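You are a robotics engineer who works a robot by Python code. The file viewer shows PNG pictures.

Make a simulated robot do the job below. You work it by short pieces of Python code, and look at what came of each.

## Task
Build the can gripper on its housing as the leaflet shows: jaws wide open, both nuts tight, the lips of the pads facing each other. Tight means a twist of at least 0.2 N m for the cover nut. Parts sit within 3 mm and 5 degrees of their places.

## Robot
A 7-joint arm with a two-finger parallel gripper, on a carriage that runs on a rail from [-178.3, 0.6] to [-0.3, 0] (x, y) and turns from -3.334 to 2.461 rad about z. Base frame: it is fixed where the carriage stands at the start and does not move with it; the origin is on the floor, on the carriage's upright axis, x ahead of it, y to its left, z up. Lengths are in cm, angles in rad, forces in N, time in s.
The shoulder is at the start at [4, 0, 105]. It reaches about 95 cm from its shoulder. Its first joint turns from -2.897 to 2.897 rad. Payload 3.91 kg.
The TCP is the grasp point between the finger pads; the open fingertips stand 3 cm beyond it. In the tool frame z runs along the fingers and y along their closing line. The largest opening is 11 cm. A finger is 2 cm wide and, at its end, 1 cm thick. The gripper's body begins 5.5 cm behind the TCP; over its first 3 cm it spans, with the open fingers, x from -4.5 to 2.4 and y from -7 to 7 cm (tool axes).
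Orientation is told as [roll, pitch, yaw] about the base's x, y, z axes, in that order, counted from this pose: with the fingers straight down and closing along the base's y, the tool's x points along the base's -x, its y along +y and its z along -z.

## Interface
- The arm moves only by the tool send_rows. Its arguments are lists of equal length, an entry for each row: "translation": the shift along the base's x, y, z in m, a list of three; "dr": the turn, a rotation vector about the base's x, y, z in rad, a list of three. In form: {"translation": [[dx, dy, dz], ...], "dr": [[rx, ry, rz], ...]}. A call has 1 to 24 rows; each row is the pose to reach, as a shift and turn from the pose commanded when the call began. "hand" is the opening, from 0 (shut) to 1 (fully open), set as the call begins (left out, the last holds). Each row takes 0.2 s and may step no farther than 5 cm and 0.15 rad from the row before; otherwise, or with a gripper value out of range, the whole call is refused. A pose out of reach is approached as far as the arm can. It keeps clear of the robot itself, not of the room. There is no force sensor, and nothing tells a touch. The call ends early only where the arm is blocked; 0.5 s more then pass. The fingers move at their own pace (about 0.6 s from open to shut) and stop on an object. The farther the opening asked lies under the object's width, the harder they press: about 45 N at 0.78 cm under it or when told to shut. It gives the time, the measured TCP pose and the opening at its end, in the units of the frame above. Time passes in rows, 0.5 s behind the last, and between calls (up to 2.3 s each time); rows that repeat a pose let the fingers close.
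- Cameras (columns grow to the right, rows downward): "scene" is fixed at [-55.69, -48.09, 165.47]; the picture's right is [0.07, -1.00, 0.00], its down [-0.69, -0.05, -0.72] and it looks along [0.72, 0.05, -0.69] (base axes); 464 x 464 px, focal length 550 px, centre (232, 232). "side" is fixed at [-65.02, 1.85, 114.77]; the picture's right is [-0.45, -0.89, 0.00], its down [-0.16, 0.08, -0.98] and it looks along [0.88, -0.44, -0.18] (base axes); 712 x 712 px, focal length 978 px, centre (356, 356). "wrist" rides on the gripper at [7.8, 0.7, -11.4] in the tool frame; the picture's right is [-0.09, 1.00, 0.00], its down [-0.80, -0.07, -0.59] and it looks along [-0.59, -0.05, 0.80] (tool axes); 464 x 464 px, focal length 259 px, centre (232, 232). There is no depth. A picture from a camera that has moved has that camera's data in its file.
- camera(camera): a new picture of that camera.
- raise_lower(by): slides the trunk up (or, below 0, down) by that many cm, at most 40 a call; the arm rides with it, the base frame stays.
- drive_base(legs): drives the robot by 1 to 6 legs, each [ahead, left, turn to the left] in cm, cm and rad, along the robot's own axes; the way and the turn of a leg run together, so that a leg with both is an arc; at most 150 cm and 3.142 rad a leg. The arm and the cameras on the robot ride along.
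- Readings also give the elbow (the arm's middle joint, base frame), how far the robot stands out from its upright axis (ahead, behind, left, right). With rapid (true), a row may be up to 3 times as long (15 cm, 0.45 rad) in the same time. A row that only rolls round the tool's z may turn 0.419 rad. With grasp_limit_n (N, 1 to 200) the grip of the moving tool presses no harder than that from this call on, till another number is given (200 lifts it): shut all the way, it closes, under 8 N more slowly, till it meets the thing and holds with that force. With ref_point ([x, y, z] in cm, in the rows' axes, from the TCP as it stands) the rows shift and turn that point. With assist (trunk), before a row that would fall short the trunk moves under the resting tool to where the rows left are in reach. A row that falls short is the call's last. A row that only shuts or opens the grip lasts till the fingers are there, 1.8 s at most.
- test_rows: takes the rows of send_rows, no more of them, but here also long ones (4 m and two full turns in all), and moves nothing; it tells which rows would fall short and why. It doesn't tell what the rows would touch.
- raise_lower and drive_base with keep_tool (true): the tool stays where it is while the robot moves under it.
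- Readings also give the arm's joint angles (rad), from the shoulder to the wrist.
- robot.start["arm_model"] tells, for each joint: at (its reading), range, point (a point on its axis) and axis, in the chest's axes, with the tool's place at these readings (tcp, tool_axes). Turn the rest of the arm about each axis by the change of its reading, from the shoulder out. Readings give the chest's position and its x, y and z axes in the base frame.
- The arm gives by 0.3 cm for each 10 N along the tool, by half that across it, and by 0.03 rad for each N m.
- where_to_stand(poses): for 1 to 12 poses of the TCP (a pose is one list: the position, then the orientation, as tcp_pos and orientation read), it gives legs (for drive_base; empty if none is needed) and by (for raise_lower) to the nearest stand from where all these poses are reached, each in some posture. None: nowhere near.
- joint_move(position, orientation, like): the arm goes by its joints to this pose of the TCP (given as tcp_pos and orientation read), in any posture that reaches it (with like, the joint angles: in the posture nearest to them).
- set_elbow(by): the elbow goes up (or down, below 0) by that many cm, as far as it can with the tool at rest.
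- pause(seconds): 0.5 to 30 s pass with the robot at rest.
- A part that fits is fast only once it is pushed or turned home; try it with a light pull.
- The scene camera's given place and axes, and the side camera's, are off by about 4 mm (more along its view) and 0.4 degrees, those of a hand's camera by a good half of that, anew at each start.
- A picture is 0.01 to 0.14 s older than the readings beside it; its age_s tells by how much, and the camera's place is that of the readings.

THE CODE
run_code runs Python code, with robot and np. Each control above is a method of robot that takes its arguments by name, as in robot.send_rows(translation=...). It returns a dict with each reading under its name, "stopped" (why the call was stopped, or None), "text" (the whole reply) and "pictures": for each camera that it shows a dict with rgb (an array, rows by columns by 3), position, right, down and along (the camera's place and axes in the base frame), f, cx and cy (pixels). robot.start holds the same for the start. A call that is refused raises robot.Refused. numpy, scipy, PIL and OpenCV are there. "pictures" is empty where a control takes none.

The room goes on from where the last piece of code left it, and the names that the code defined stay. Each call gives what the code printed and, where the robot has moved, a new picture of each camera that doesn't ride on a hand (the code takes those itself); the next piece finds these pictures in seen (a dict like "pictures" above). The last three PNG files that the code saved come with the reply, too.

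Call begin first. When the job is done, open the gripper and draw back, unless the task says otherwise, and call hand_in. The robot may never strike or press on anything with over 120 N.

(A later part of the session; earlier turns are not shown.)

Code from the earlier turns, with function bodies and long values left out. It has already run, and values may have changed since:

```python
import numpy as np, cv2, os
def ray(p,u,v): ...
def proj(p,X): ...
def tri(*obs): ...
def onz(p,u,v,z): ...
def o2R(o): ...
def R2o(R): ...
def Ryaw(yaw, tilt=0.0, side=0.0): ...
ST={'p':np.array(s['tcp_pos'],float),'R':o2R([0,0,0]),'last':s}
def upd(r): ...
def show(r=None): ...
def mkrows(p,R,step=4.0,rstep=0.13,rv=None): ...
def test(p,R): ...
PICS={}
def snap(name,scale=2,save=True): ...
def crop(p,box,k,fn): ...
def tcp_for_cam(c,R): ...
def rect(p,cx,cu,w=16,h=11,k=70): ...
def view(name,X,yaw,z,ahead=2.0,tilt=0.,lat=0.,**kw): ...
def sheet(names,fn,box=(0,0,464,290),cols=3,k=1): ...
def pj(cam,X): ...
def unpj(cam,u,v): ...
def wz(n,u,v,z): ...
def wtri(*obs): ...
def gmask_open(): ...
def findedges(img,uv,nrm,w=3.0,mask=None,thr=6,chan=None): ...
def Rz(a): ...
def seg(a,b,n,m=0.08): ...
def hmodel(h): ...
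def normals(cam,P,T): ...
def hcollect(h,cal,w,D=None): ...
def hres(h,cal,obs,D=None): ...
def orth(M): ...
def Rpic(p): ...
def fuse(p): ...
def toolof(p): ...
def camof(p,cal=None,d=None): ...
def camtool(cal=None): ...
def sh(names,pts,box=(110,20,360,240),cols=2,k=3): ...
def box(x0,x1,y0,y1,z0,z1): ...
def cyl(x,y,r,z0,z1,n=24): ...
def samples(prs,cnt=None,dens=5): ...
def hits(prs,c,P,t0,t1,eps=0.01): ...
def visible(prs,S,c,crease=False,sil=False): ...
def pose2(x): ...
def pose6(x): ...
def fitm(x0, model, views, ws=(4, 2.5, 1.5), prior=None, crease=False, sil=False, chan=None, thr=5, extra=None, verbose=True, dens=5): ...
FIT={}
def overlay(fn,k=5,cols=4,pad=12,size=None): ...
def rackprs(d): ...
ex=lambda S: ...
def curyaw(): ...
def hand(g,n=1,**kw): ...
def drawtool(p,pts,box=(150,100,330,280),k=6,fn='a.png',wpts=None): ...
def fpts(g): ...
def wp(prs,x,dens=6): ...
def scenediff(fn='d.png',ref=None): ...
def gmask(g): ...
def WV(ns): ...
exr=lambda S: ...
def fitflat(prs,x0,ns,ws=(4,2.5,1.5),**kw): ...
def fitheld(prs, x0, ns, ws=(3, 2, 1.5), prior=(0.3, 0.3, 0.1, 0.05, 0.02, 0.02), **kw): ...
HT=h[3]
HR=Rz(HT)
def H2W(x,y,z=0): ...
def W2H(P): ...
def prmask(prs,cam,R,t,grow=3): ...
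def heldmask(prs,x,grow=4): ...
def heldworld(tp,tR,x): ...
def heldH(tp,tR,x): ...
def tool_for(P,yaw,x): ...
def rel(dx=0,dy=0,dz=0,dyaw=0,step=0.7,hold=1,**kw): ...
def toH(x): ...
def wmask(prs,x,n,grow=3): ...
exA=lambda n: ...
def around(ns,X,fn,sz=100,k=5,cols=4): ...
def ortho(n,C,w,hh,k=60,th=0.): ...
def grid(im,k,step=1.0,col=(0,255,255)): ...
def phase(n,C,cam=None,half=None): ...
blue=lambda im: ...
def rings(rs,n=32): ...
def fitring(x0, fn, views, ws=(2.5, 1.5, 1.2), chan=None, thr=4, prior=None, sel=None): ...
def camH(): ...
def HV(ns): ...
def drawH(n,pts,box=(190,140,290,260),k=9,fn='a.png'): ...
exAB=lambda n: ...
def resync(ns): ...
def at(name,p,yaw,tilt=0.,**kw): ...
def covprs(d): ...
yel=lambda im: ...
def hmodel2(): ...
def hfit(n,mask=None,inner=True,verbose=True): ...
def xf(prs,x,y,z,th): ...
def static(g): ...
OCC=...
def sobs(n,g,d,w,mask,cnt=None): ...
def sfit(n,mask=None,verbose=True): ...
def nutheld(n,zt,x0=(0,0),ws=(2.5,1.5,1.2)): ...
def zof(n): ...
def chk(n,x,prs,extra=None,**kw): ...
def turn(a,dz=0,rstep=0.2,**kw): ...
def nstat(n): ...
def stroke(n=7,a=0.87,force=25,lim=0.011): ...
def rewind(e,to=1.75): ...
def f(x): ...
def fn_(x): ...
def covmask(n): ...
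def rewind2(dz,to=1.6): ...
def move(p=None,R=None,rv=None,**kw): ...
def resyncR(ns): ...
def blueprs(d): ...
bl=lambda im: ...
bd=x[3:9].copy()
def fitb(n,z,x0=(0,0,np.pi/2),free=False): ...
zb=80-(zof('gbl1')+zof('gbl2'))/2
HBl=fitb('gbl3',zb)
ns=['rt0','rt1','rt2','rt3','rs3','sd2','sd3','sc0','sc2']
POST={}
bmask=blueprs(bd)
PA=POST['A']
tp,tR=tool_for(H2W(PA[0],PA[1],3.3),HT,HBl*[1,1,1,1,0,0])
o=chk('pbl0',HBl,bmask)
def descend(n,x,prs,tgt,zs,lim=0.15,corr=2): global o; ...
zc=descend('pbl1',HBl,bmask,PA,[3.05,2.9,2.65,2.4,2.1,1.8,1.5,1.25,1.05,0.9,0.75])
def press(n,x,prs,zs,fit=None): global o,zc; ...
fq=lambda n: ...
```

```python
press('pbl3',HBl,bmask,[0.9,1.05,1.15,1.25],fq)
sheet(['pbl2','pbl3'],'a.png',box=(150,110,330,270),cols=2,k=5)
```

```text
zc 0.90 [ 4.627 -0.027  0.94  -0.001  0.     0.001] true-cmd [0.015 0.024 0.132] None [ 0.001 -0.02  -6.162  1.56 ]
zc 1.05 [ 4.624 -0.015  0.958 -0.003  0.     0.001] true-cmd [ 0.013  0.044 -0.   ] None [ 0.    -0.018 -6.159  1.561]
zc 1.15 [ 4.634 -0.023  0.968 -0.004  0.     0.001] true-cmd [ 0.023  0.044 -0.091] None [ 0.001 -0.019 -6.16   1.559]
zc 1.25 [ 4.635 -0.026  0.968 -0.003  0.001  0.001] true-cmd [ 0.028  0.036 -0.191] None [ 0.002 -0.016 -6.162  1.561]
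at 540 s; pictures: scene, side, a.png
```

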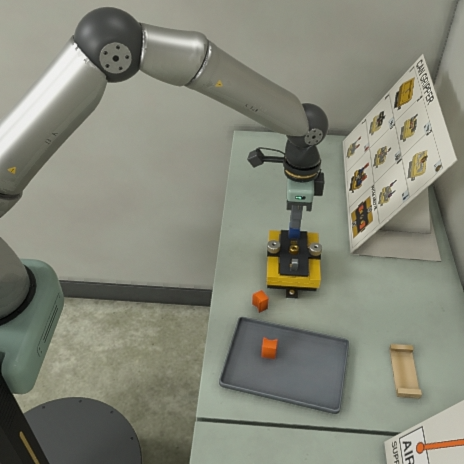

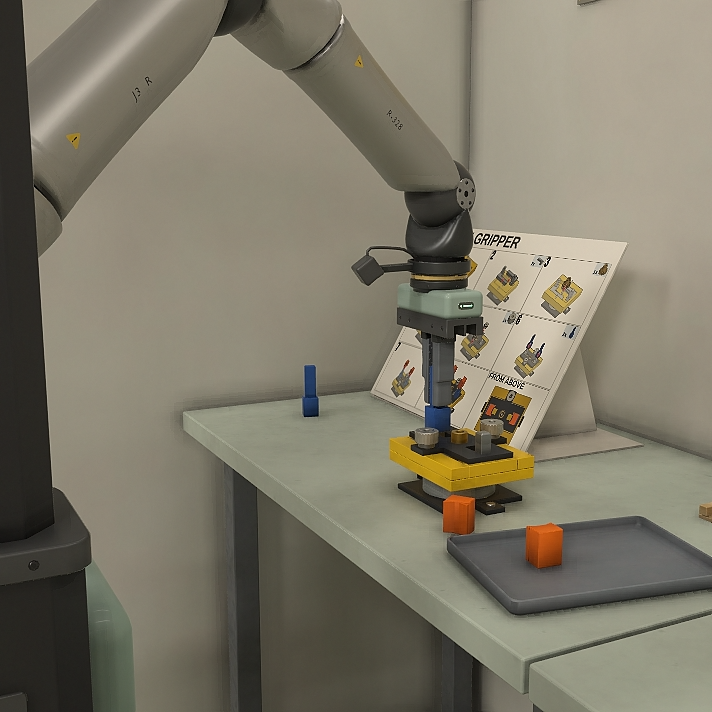

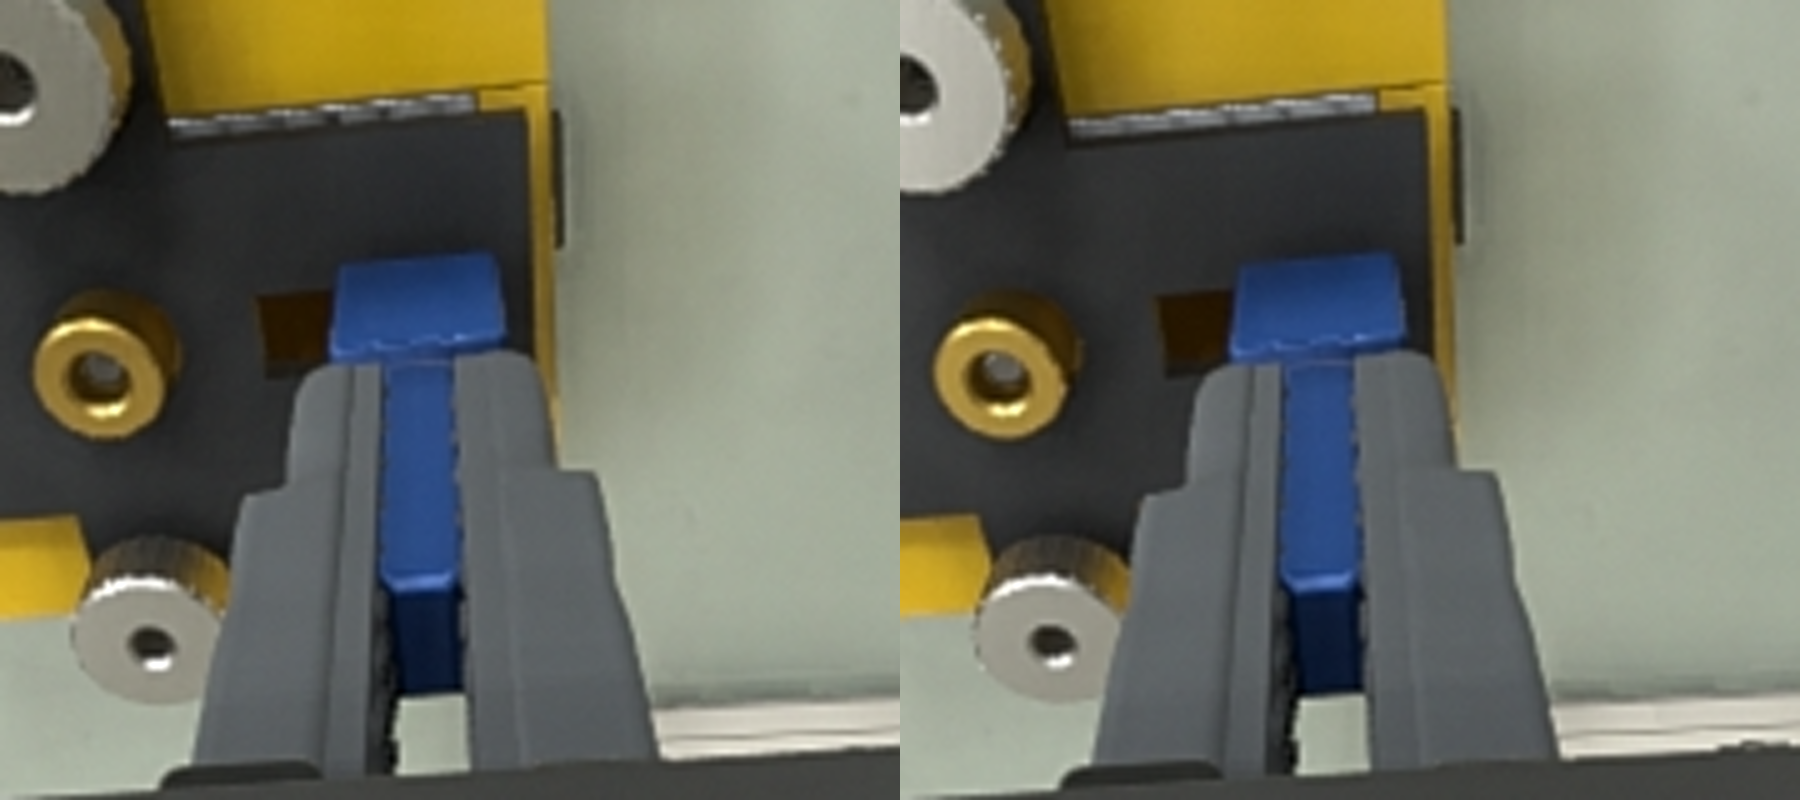

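```python
press('pbl4',HBl,bmask,[0.8,0.93],fq)
hand(0.22,n=4)
rel(dz=7.5,step=1.5)
move([40,-52,100],hand=1.0)
B2=[62.4,-55.2]
def look(name,X,yaw,tilt,dist,v_ang=0.28,**kw):
    # put X on the ray v_ang from tool z (toward the fingers' side), dist from the camera
    R=Ryaw(yaw,tilt);d=R@np.array([-np.sin(v_ang),0,np.cos(v_ang)]);tp=tcp_for_cam(np.array(X)-d*dist,R)
    dp,rv,n=mkrows(tp,R);n=min(n,24)
    t=robot.test_rows(translation=[(dp*(i+1)/n/100).tolist() for i in range(n)],dr=[(rv*(i+1)/n).tolist() for i in range(n)])['text']
    tips=np.array([(x,y,3) for x in(-1,1) for y in(-6.5,6.5)])@R.T+tp
    print(name,tp,'tip z',tips[:,2].min(),t[:90])
    if kw.pop('dry',False) or not t.startswith('every'): return None
    move(tp,R,hold=1,**kw);return snap(name,save=False)
X=[62.4,-55.2,84]
for a in[(-0.75,0.5,25),(0,0.6,25),(-1.57,0.65,25),(-0.75,0.3,27),(-1.2,0.3,27),(0.3,0.45,27)]:
    look('x',X,*a,v_ang=0.4,dry=True)
```

```text
zc 0.80 [ 4.65  -0.066  0.942 -0.003  0.001  0.   ] true-cmd [ 0.044 -0.004  0.234] None [ 0.001 -0.016 -6.162  1.559]
zc 0.93 [ 4.651 -0.07   0.943 -0.001  0.001  0.   ] true-cmd [ 0.046 -0.023  0.105] None [ 0.001 -0.017 -6.161  1.56 ]
t 543.0 pos [26.83, -54.87, 92.24] ori [-0.001, 0.002, -1.58] gap 2.42 q [1.115, 0.737, -0.093, 1.475, 0.077, 0.934, 0.349] stop None | cmd [ 26.826 -54.877  92.256] [ 0.     0.    -1.579]
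t 544.4 pos [26.83, -54.83, 99.7] ori [-0.001, 0.0, -1.58] gap 2.42 q [1.108, 0.646, -0.108, 1.414, 0.073, 1.087, 0.351] stop None | cmd [ 26.826 -54.877  99.756] [ 0.     0.    -1.579]
t 545.7 pos [39.9, -52.1, 100.13] ori [-0.003, 0.002, -1.58] gap 10.97 q [0.906, 0.747, -0.103, 1.222, 0.073, 1.176, 0.569] stop None | cmd [ 40. -52. 100.] [ 0.     0.    -1.579]
x [ 56.749 -50.738  93.284] tip z 90.17205298191776 every row is in reach
x [ 54.332 -55.787  92.521] tip z 89.48073706087071 every row is in reach
x [ 61.806 -46.717  92.108] tip z 89.11408952405836 every row is in reach
x [ 57.261 -51.214  96.055] tip z 92.89307063625267 every row is in reach
x [ 59.506 -49.375  96.055] tip z 92.89307063625267 every row is in reach
x [ 54.734 -58.186  94.951] tip z 91.81495972815021 every row is in reach
at 546 s; pictures: scene, side
```

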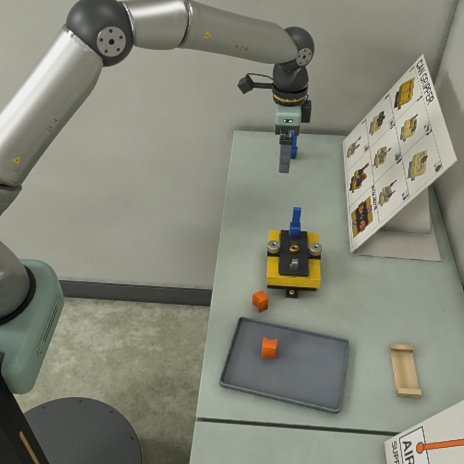

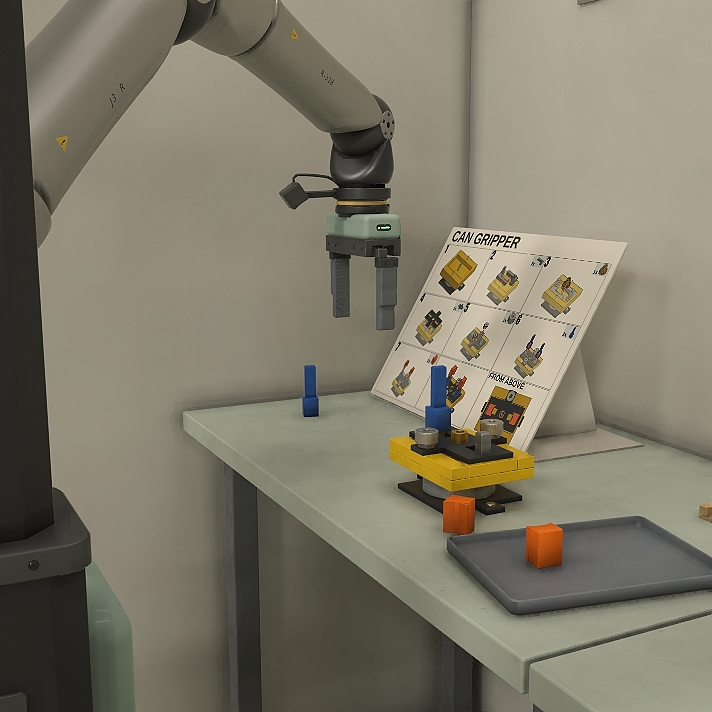

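```python
look('b20',X,-1.2,0.3,27,v_ang=0.4)
look('b21',X,-1.57,0.6,24,v_ang=0.33)
look('b22',X,-0.75,0.45,24,v_ang=0.33)
look('b23',X,0.1,0.55,24,v_ang=0.33)
ns=[n for n in['b20','b21','b22','b23'] if n in PICS]
AR=around(ns,X,'a.png',sz=120,k=4,cols=4)
```

```text
b20 [ 59.506 -49.375  96.055] tip z 92.89307063625267 every row is in reach
t 547.6 pos [59.6, -49.24, 96.03] ori [-0.003, -0.303, -1.202] gap 10.97 q [0.648, 0.981, -0.084, 0.913, -0.098, 0.99, 0.562] stop None | cmd [ 59.506 -49.375  96.055] [ 0.  -0.3 -1.2]
b21 [ 61.808 -48.931  93.362] tip z 90.32119498906238 every row is in reach
t 549.0 pos [61.73, -49.03, 93.28] ori [-0.001, -0.601, -1.57] gap 10.97 q [0.394, 1.059, -0.401, 0.972, -0.22, 0.827, 1.154] stop None | cmd [ 61.808 -48.931  93.362] [ 0.   -0.6  -1.57]
b22 [ 58.488 -52.357  94.194] tip z 91.05733970155035 every row is in reach
t 550.8 pos [58.35, -52.27, 94.1] ori [0.001, -0.454, -0.75] gap 10.97 q [0.846, 0.93, 0.152, 1.108, -0.169, 0.66, 0.075] stop None | cmd [ 58.488 -52.357  94.194] [-0.   -0.45 -0.75]
b23 [ 56.694 -56.362  93.663] tip z 90.58323583351238 every row is in reach
t 552.7 pos [56.63, -56.18, 93.59] ori [-0.004, -0.548, 0.103] gap 10.97 q [1.164, 1.182, 0.648, 0.78, -0.14, 0.976, -1.014] stop None | cmd [ 56.694 -56.362  93.663] [-0.   -0.55  0.1 ]
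at 553 s; pictures: scene, side, a.png
```

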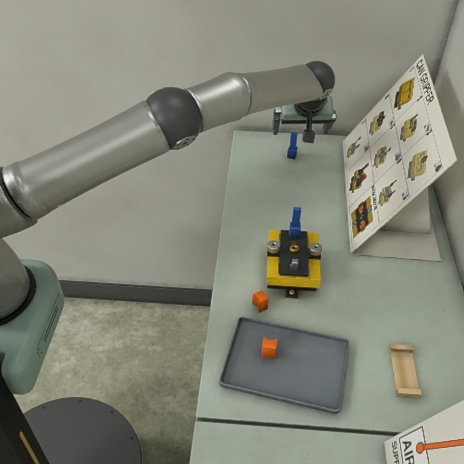

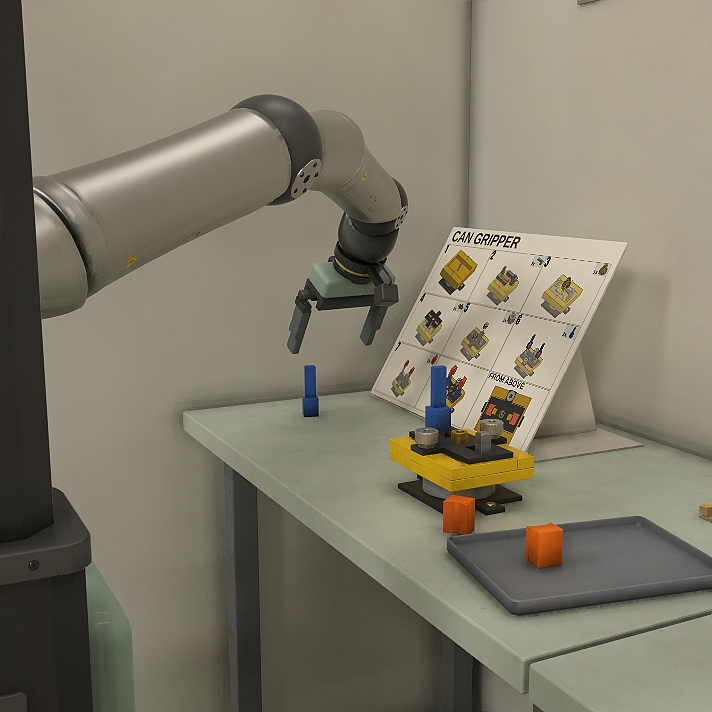

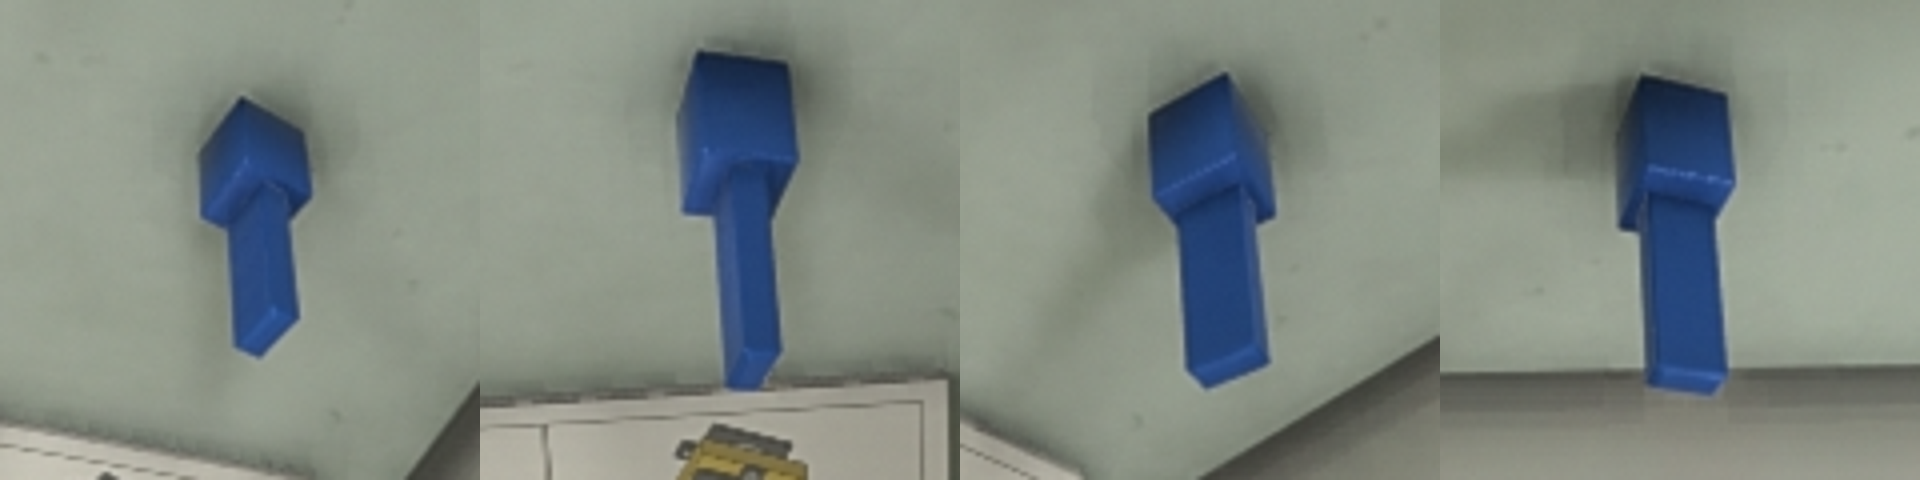

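```python
X2,e=wtri(AR(267,332),AR(755,367),AR(1229,366),AR(1686,381));print(X2,e)
BL2=fitflat(blueprs(bd),[X2[0],X2[1],80,-0.28],ns,ws=(5,3,2,1.5),thr=5,sil=True);print(BL2);overlay('a.png',k=4,cols=4)
def tst(tp,R):
    dp,rv,n=mkrows(tp,R);n=min(n,24)
    return robot.test_rows(translation=[(dp*(i+1)/n/100).tolist() for i in range(n)],dr=[(rv*(i+1)/n).tolist() for i in range(n)])['text']
for yaw in(BL2[3],BL2[3]-np.pi/2):
    for tilt in(0.4,0.5,0.6,0.7,0.8):
        R=Ryaw(yaw,tilt);tp=np.array([BL2[0],BL2[1],85.6])-R[:,2]*1.8
        print(round(yaw,2),tilt,tp,'wrist dist',np.linalg.norm(tp-R[:,2]*20.5-[4,0,105.3]).round(1),tst(tp,R)[:120])
```

```text
[ 62.944 -55.157  87.26 ] [array([0.1, 0.4]), array([0.2, 0.2]), array([-0. , -0.2]), array([ 0.3, -0.5])]
rms [(0.39, 113), (0.37, 117), (0.28, 114), (0.32, 115)]
[ 62.905 -55.145  80.     -0.284]
-0.28 0.4 [ 62.232 -54.948  87.258] wrist dist 73.1 every row is in reach
-0.28 0.5 [ 62.077 -54.903  87.18 ] wrist dist 71.3 every row is in reach
-0.28 0.6 [ 61.929 -54.86   87.086] wrist dist 69.7 every row is in reach
-0.28 0.7 [ 61.792 -54.82   86.977] wrist dist 68.2 every row is in reach
-0.28 0.8 [ 61.665 -54.783  86.854] wrist dist 66.9 every row is in reach
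-1.85 0.4 [ 63.101 -54.472  87.258] wrist dist 77.2 would fall short: row 15, 16 (row 15: the arm is stretched; short by 0.6 cm and 0.122 rad; no clear posture reaches the 
-1.85 0.5 [ 63.147 -54.316  87.18 ] wrist dist 76.5 would fall short: row 16 (row 16: the arm is stretched; short by 0.8 cm and 0.157 rad; no clear posture reaches the last
-1.85 0.6 [ 63.189 -54.169  87.086] wrist dist 75.8 would fall short: row 16 (row 16: the arm is stretched; short by 0.6 cm and 0.105 rad; no clear posture reaches the last
-1.85 0.7 [ 63.23  -54.031  86.977] wrist dist 75.3 would fall short: row 16 (row 16: the arm is stretched; short by 0.4 cm and 0.07 rad; no clear posture reaches the last 
-1.85 0.8 [ 63.266 -53.905  86.854] wrist dist 75.0 every row is in reach
at 553 s; pictures: scene, side, a.png
```

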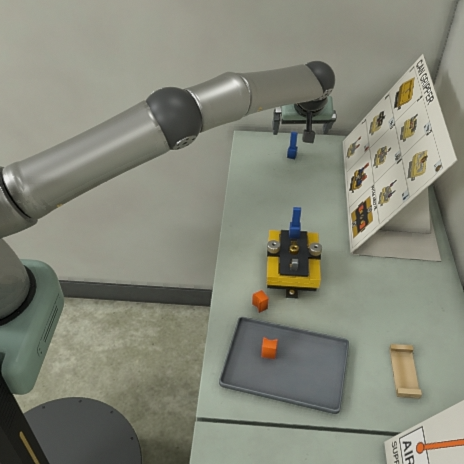

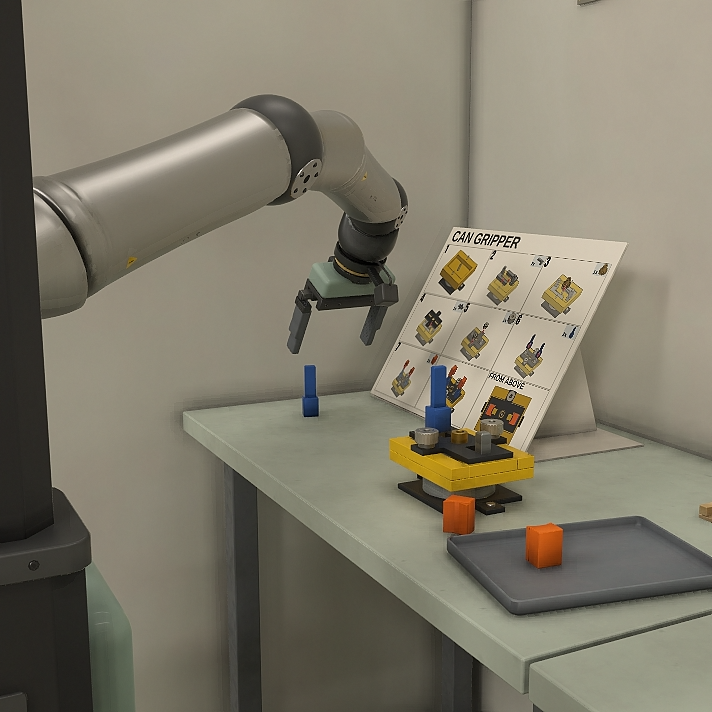

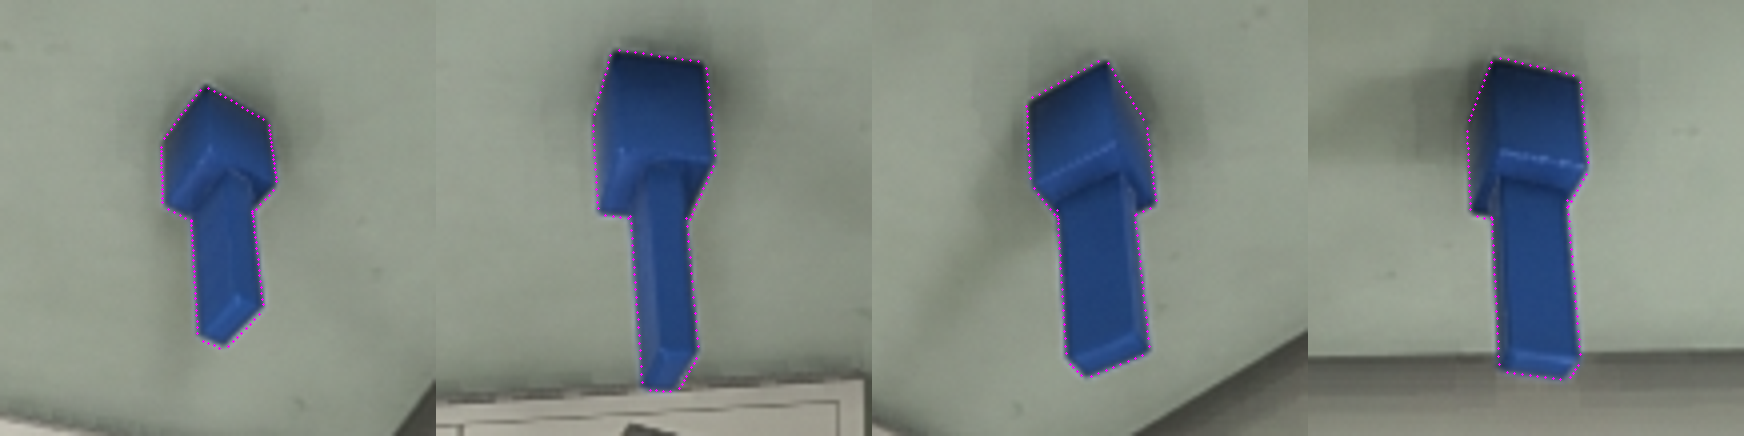

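```python
R=Ryaw(BL2[3],0.47);G=np.array([BL2[0],BL2[1],85.4])-R[:,2]*1.8
move(G+[-2.5,0.7,6.5],R,hand=0.3,hold=4)
move(G-R[:,2]*4.5,R,step=1.5,hold=1)
snap('gb20',save=False);x=fitflat(blueprs(bd),BL2,['gb20'],thr=5,sil=True);print(x)
assert np.linalg.norm(x[:2]-BL2[:2])<0.3
move(G,R,step=1.0,hold=1)
snap('gb21',save=False);x=fitflat(blueprs(bd),BL2,['gb21'],thr=5,sil=True);print(x);overlay('a.png',k=5,pad=25)
tp_,tR_=toolof(PICS['gb21']);print('blade in tool',tR_.T@(np.array([x[0],x[1],85.4])-tp_))
```

```text
t 554.7 pos [59.58, -54.19, 93.53] ori [-0.001, -0.476, -0.286] gap 3.28 q [1.033, 1.079, 0.473, 0.913, -0.215, 0.792, -0.478] stop None | cmd [ 59.622 -54.217  93.505] [ 0.    -0.47  -0.284]
t 555.7 pos [60.06, -54.26, 90.94] ori [-0.001, -0.476, -0.286] gap 3.28 q [1.021, 1.124, 0.464, 0.89, -0.218, 0.77, -0.483] stop None | cmd [ 60.166 -54.346  91.017] [ 0.    -0.47  -0.284]
rms [(0.27, 110)]
[ 62.898 -55.086  80.     -0.298]
t 557.3 pos [62.13, -54.73, 86.99] ori [-0.001, -0.476, -0.286] gap 3.28 q [0.972, 1.244, 0.45, 0.747, -0.222, 0.782, -0.494] stop None | cmd [ 62.122 -54.917  87.005] [ 0.    -0.47  -0.284]
rms [(0.3, 113)]
[ 62.977 -55.129  80.     -0.295]
blade in tool [-0.031 -0.022  1.804]
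at 557 s; pictures: scene, side, a.png
```

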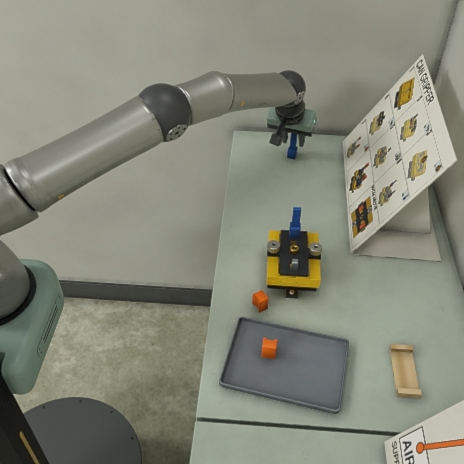

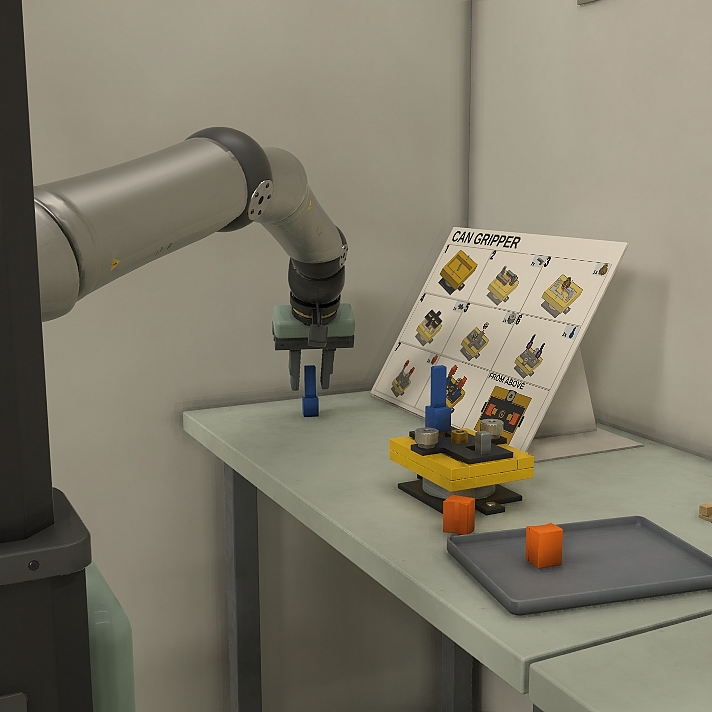

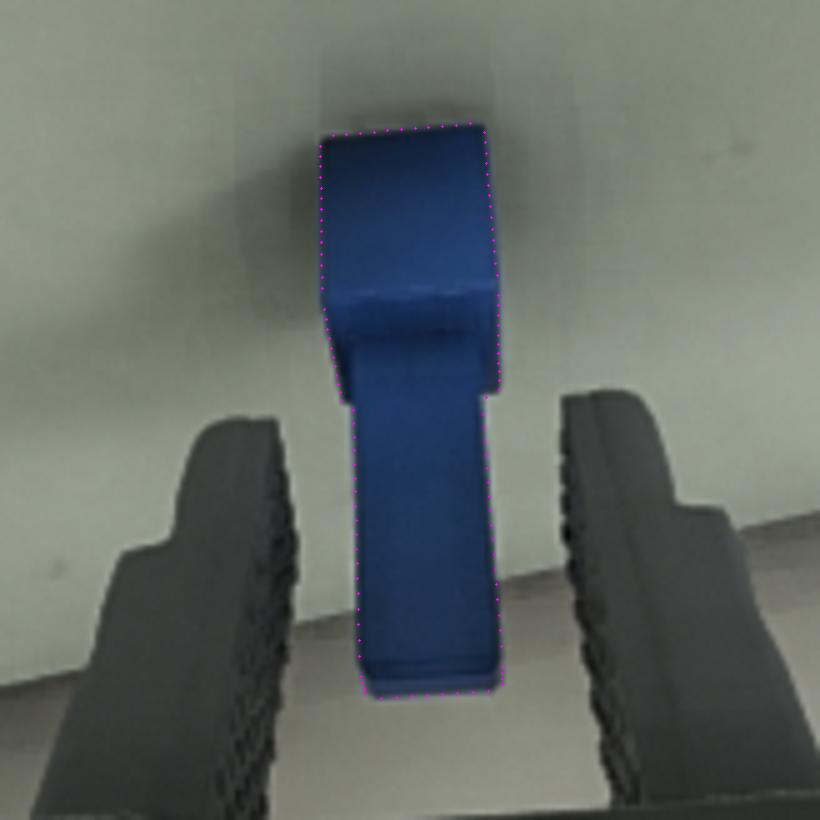

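```python
hand(0,n=6,grasp_limit_n=30)
snap('gb22',save=False);z0=zof('gb22');zc0=ST['p'][2]
rel(dx=-0.5,dz=2.5,step=0.8)
snap('gb23',save=False)
R=Ryaw(0.0,0.47);G2=np.array([48,-48,85.4])-R[:,2]*1.8
move(G2+[0,0,2.5],R,step=2.5,hold=1)
move(G2+[0,0,0.3],step=0.6,hold=1)
snap('gb24',save=False);print(zof('gb24')-z0)
rel(dz=-0.3,step=0.1);snap('gb25',save=False);print(zof('gb25')-z0)
rel(dz=-0.12,step=0.1);snap('gb25',save=False);print(zof('gb25')-z0)
sheet(['gb22','gb23','gb25'],'a.png',box=(195,110,285,260),cols=3,k=6)
```

```text
t 559.5 pos [62.12, -54.73, 86.99] ori [-0.001, -0.476, -0.288] gap 1.54 q [0.972, 1.244, 0.45, 0.747, -0.222, 0.782, -0.494] stop None | cmd [ 62.122 -54.917  87.005] [ 0.    -0.47  -0.284]
t 560.7 pos [61.52, -54.75, 89.48] ori [0.001, -0.476, -0.288] gap 1.54 q [0.984, 1.194, 0.452, 0.782, -0.215, 0.799, -0.49] stop None | cmd [ 61.622 -54.917  89.505] [ 0.    -0.47  -0.284]
t 562.6 pos [47.3, -47.89, 89.51] ori [0.006, -0.475, -0.005] gap 1.54 q [1.379, 0.902, 0.653, 1.525, -0.187, 0.562, -0.857] stop None | cmd [ 47.185 -48.     89.505] [-0.   -0.47  0.  ]
t 563.7 pos [47.14, -48.06, 87.3] ori [0.005, -0.475, -0.007] gap 1.54 q [1.372, 0.939, 0.639, 1.525, -0.195, 0.529, -0.864] stop None | cmd [ 47.185 -48.     87.305] [-0.   -0.47  0.  ]
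0.2849020861201268
t 564.7 pos [47.19, -48.07, 86.9] ori [0.003, -0.477, -0.005] gap 1.54 q [1.37, 0.942, 0.635, 1.527, -0.197, 0.52, -0.866] stop None | cmd [ 47.185 -48.     87.005] [-0.   -0.47  0.  ]
0.01103627392387807
t 565.4 pos [47.18, -48.07, 86.9] ori [0.003, -0.477, -0.005] gap 1.54 q [1.37, 0.942, 0.637, 1.527, -0.197, 0.52, -0.866] stop None | cmd [ 47.185 -48.     86.885] [-0.   -0.47  0.  ]
-0.05056761140977528
at 565 s; pictures: scene, side, a.png
```

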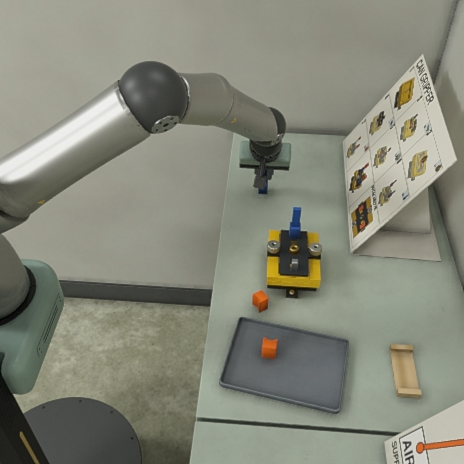

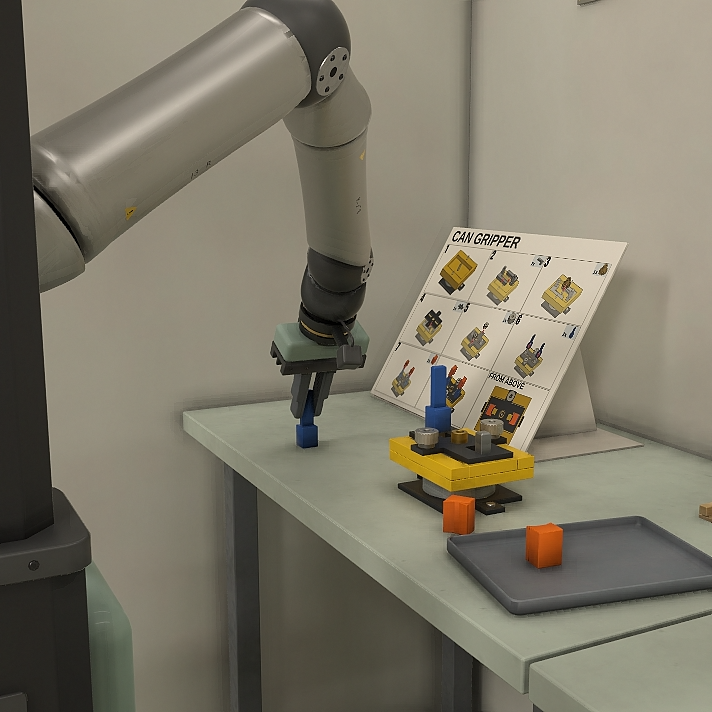

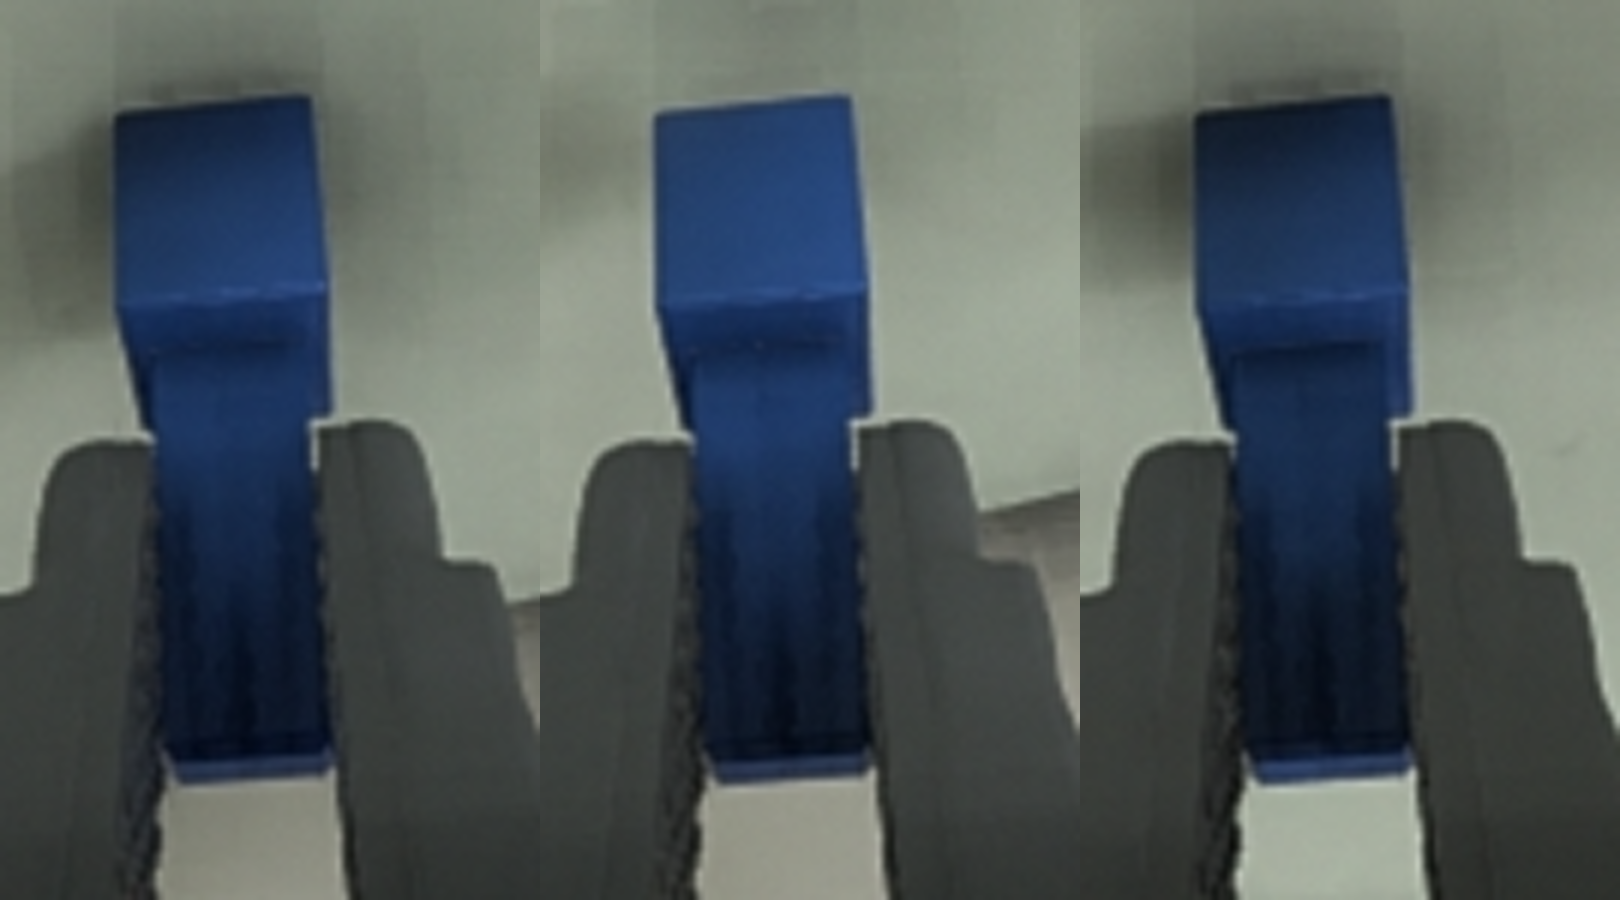

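```python
import inspect
rel(dz=0.08,verbose=False)
hand(0.3,n=5)
snap('b2r',save=False)
zt=ST['R'][:,2]
move(ST['p']-zt*6,ST['R'],step=0.8,hold=1)
snap('b2s',save=False)
rel(dz=4,step=1.0)
snap('b2t',save=False)
sheet(['b2r','b2s','b2t'],'a.png',(0,0,464,464),3,1.3)
```

```text
t 567.3 pos [47.18, -48.07, 86.9] ori [0.005, -0.477, -0.005] gap 3.33 q [1.37, 0.942, 0.637, 1.527, -0.197, 0.522, -0.866] stop None | cmd [ 47.185 -48.     86.965] [-0.   -0.47  0.  ]
t 569.3 pos [44.46, -47.91, 92.31] ori [0.003, -0.477, -0.005] gap 3.33 q [1.468, 0.841, 0.707, 1.585, -0.188, 0.59, -0.871] stop None | cmd [ 44.467 -48.     92.314] [-0.   -0.47  0.  ]
t 570.6 pos [44.42, -48.02, 96.28] ori [0.004, -0.475, -0.005] gap 3.33 q [1.48, 0.784, 0.731, 1.56, -0.161, 0.665, -0.866] stop None | cmd [ 44.467 -48.     96.314] [-0.   -0.47  0.  ]
at 571 s; pictures: scene, side, a.png
```

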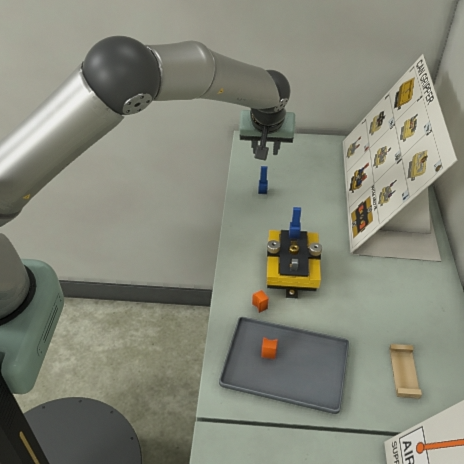

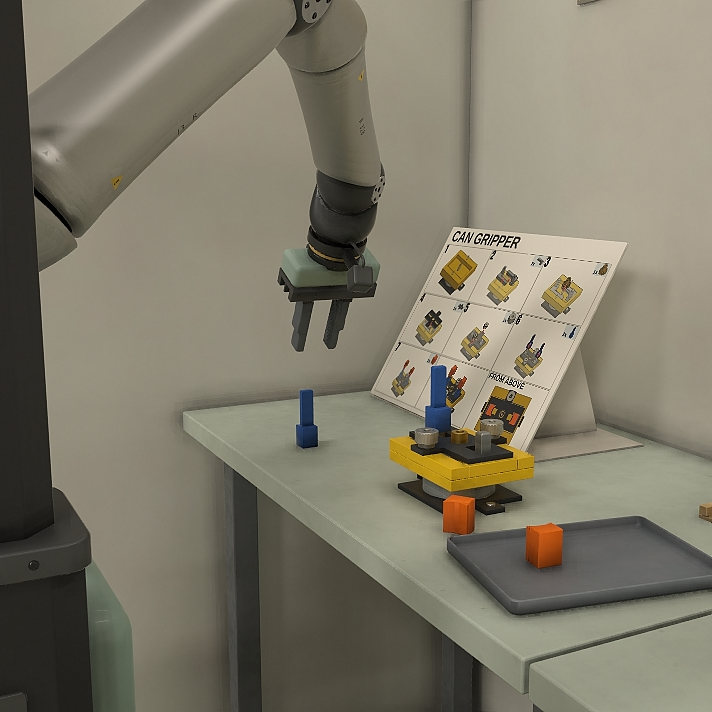

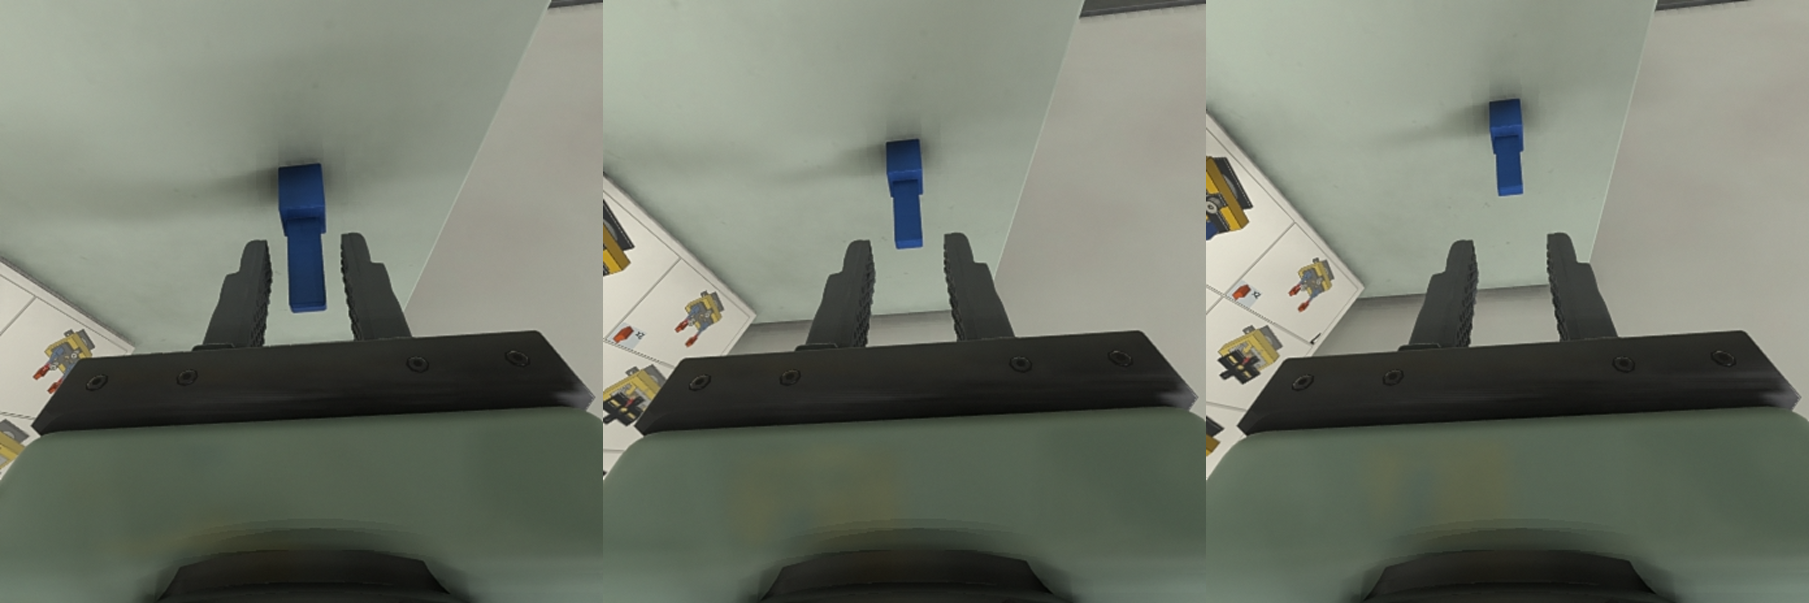

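```python
B2=fitflat(blueprs(bd),[48,-48,80,0],['b2r','b2s','b2t'],thr=5,sil=True);print(B2)
overlay('a.png',4,3)
print(OCC if len(str(OCC))<1500 else len(OCC))
print(tst(np.array([B2[0],B2[1],92]),Ryaw(B2[3]-np.pi/2,0)))
```

```text
rms [(0.32, 113), (0.27, 110), (0.51, 106)]
[ 48.05  -47.971  80.     -0.004]
7
every row is in reach
at 571 s; pictures: scene, side, a.png
```

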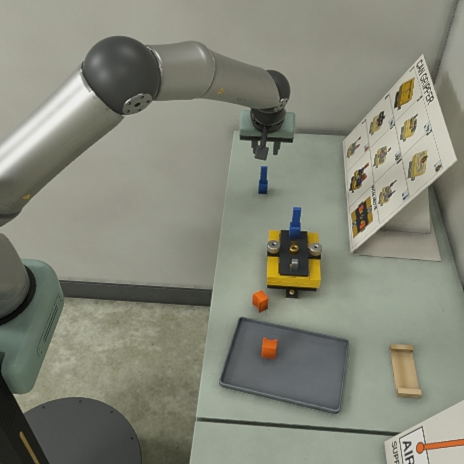

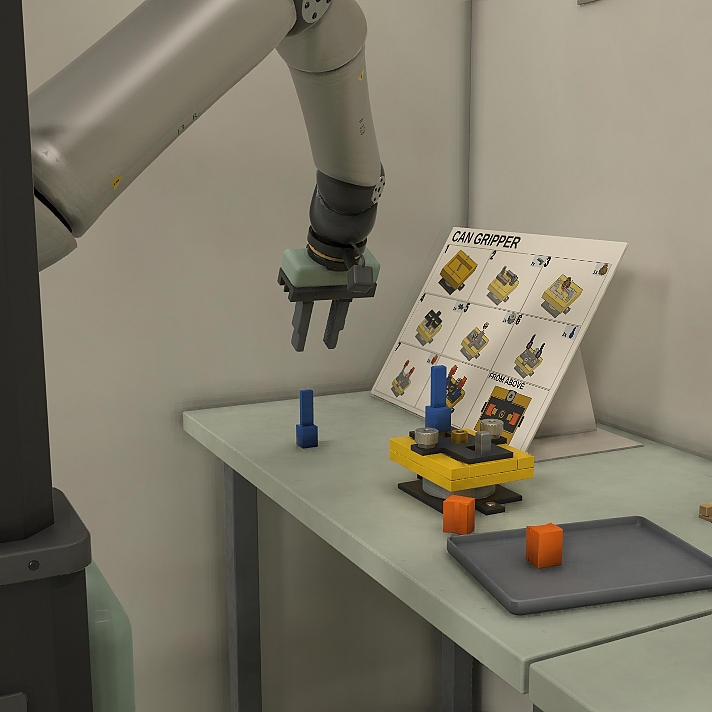

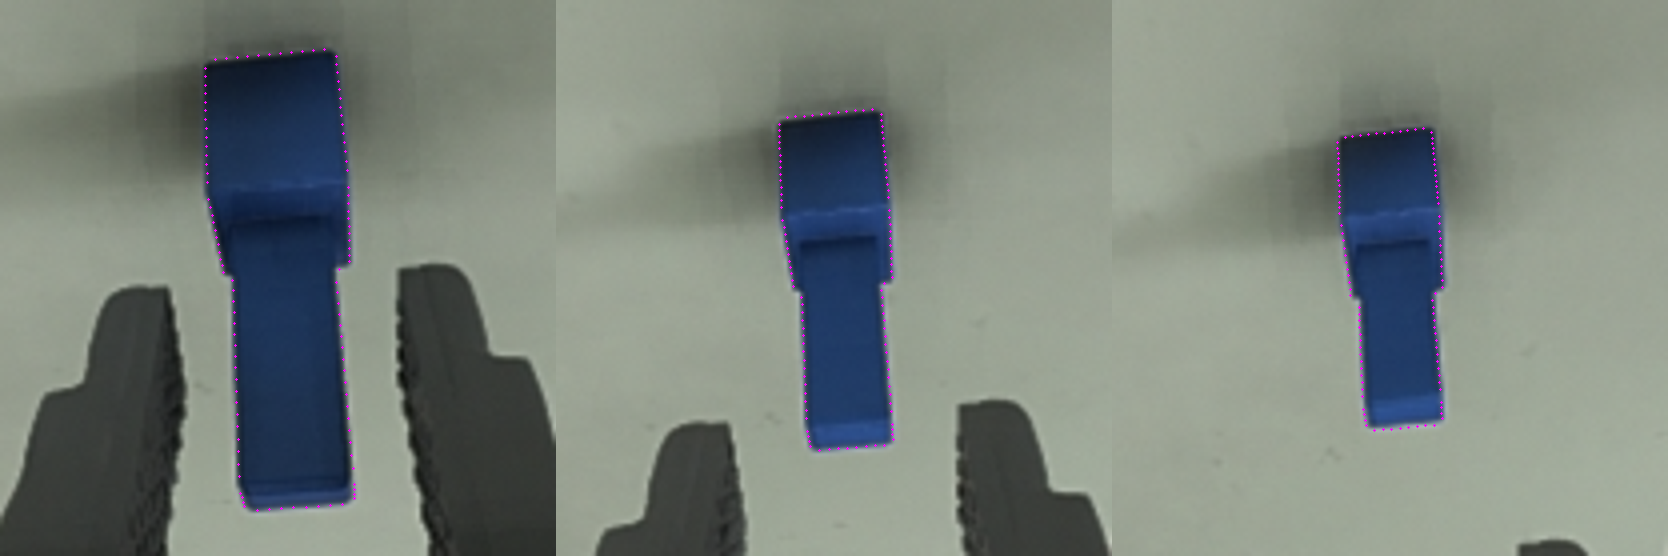

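```python
move(np.array([B2[0],B2[1],95.]),Ryaw(B2[3]-np.pi/2,0),step=1.5,rstep=0.1,hold=2,hand=0.22)
rel(dz=-3.5,step=0.8)
snap('b2u',save=False);print(fitb('b2u',80-zof('b2u')));overlay('a.png',4,1)
print(bmask)
```

```text
t 574.5 pos [47.92, -47.97, 94.9] ori [-0.004, -0.002, -1.574] gap 2.41 q [0.855, 0.852, 0.052, 1.171, -0.049, 1.122, 0.775] stop None | cmd [ 48.05  -47.971  95.   ] [ 0.     0.    -1.574]
t 575.9 pos [47.99, -48.05, 91.52] ori [-0.004, -0.001, -1.573] gap 2.41 q [0.853, 0.892, 0.047, 1.196, -0.047, 1.056, 0.773] stop None | cmd [ 48.05  -47.971  91.5  ] [ 0.     0.    -1.574]
rms [(0.2, 101)]
[ -0.055  -0.002 -11.511   1.559   0.002  -0.   ]
[(array([[-1.077, -1.058],
       [ 1.077, -1.058],
       [ 1.077,  1.058],
       [-1.077,  1.058]]), 0, np.float64(2.7327643093913987), 'box'), (array([[-0.387, -0.78 ],
       [ 0.387, -0.78 ],
       [ 0.387,  0.78 ],
       [-0.387,  0.78 ]]), np.float64(2.7327643093913987), np.float64(7.379176846638845), 'box')]
at 576 s; pictures: scene, side, a.png
```

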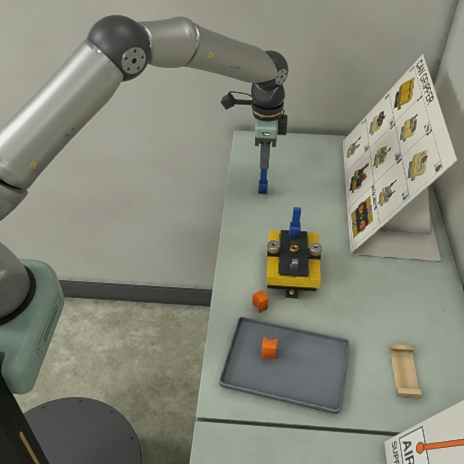

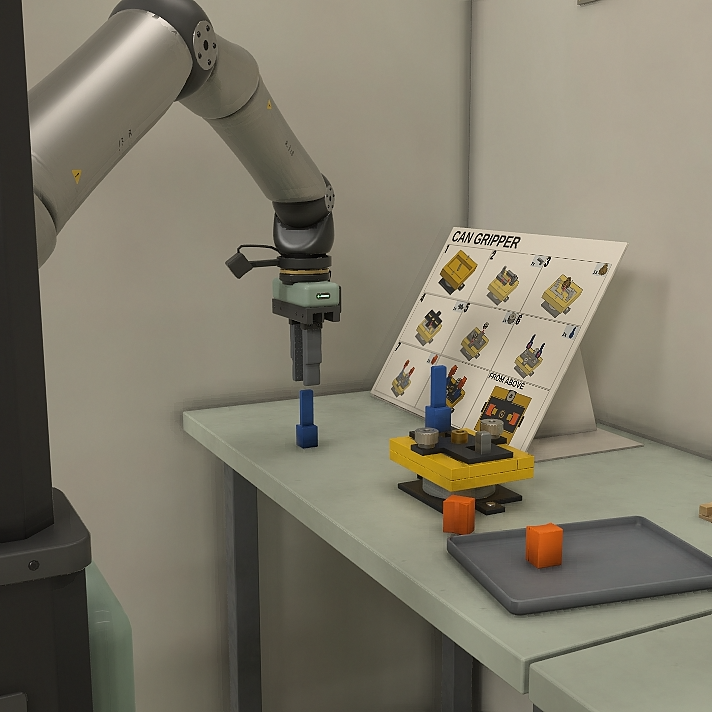

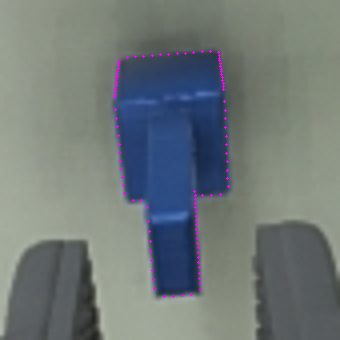

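```python
rel(dz=86.15-ST['p'][2],step=0.7,hold=2)
snap('b2v',save=False);x=fitb('b2v',80-zof('b2v'));print(x)
d=Rz(curyaw())@np.array([x[0],x[1],0]);print(d)
rel(dx=d[0],dy=d[1],dyaw=(x[3]-np.pi/2)*0.7,hold=2)
snap('b2v',save=False);x=fitb('b2v',80-zof('b2v'));print(x);overlay('a.png',4,1)
```

```text
t 578.1 pos [48.01, -47.94, 86.09] ori [-0.004, -0.001, -1.573] gap 2.41 q [0.848, 0.965, 0.038, 1.213, -0.044, 0.965, 0.771] stop None | cmd [ 48.05  -47.971  86.15 ] [ 0.     0.    -1.574]
rms [(0.24, 98)]
[-0.047 -0.03  -6.159  1.57   0.004 -0.001]
[-0.029  0.048  0.   ]
t 578.8 pos [48.0, -47.93, 86.11] ori [-0.004, -0.001, -1.573] gap 2.41 q [0.848, 0.965, 0.038, 1.213, -0.044, 0.965, 0.771] stop None | cmd [ 48.021 -47.923  86.15 ] [ 0.     0.    -1.575]
rms [(0.22, 99)]
[-0.045 -0.027 -6.169  1.57   0.004 -0.001]
at 579 s; pictures: scene, side, a.png
```

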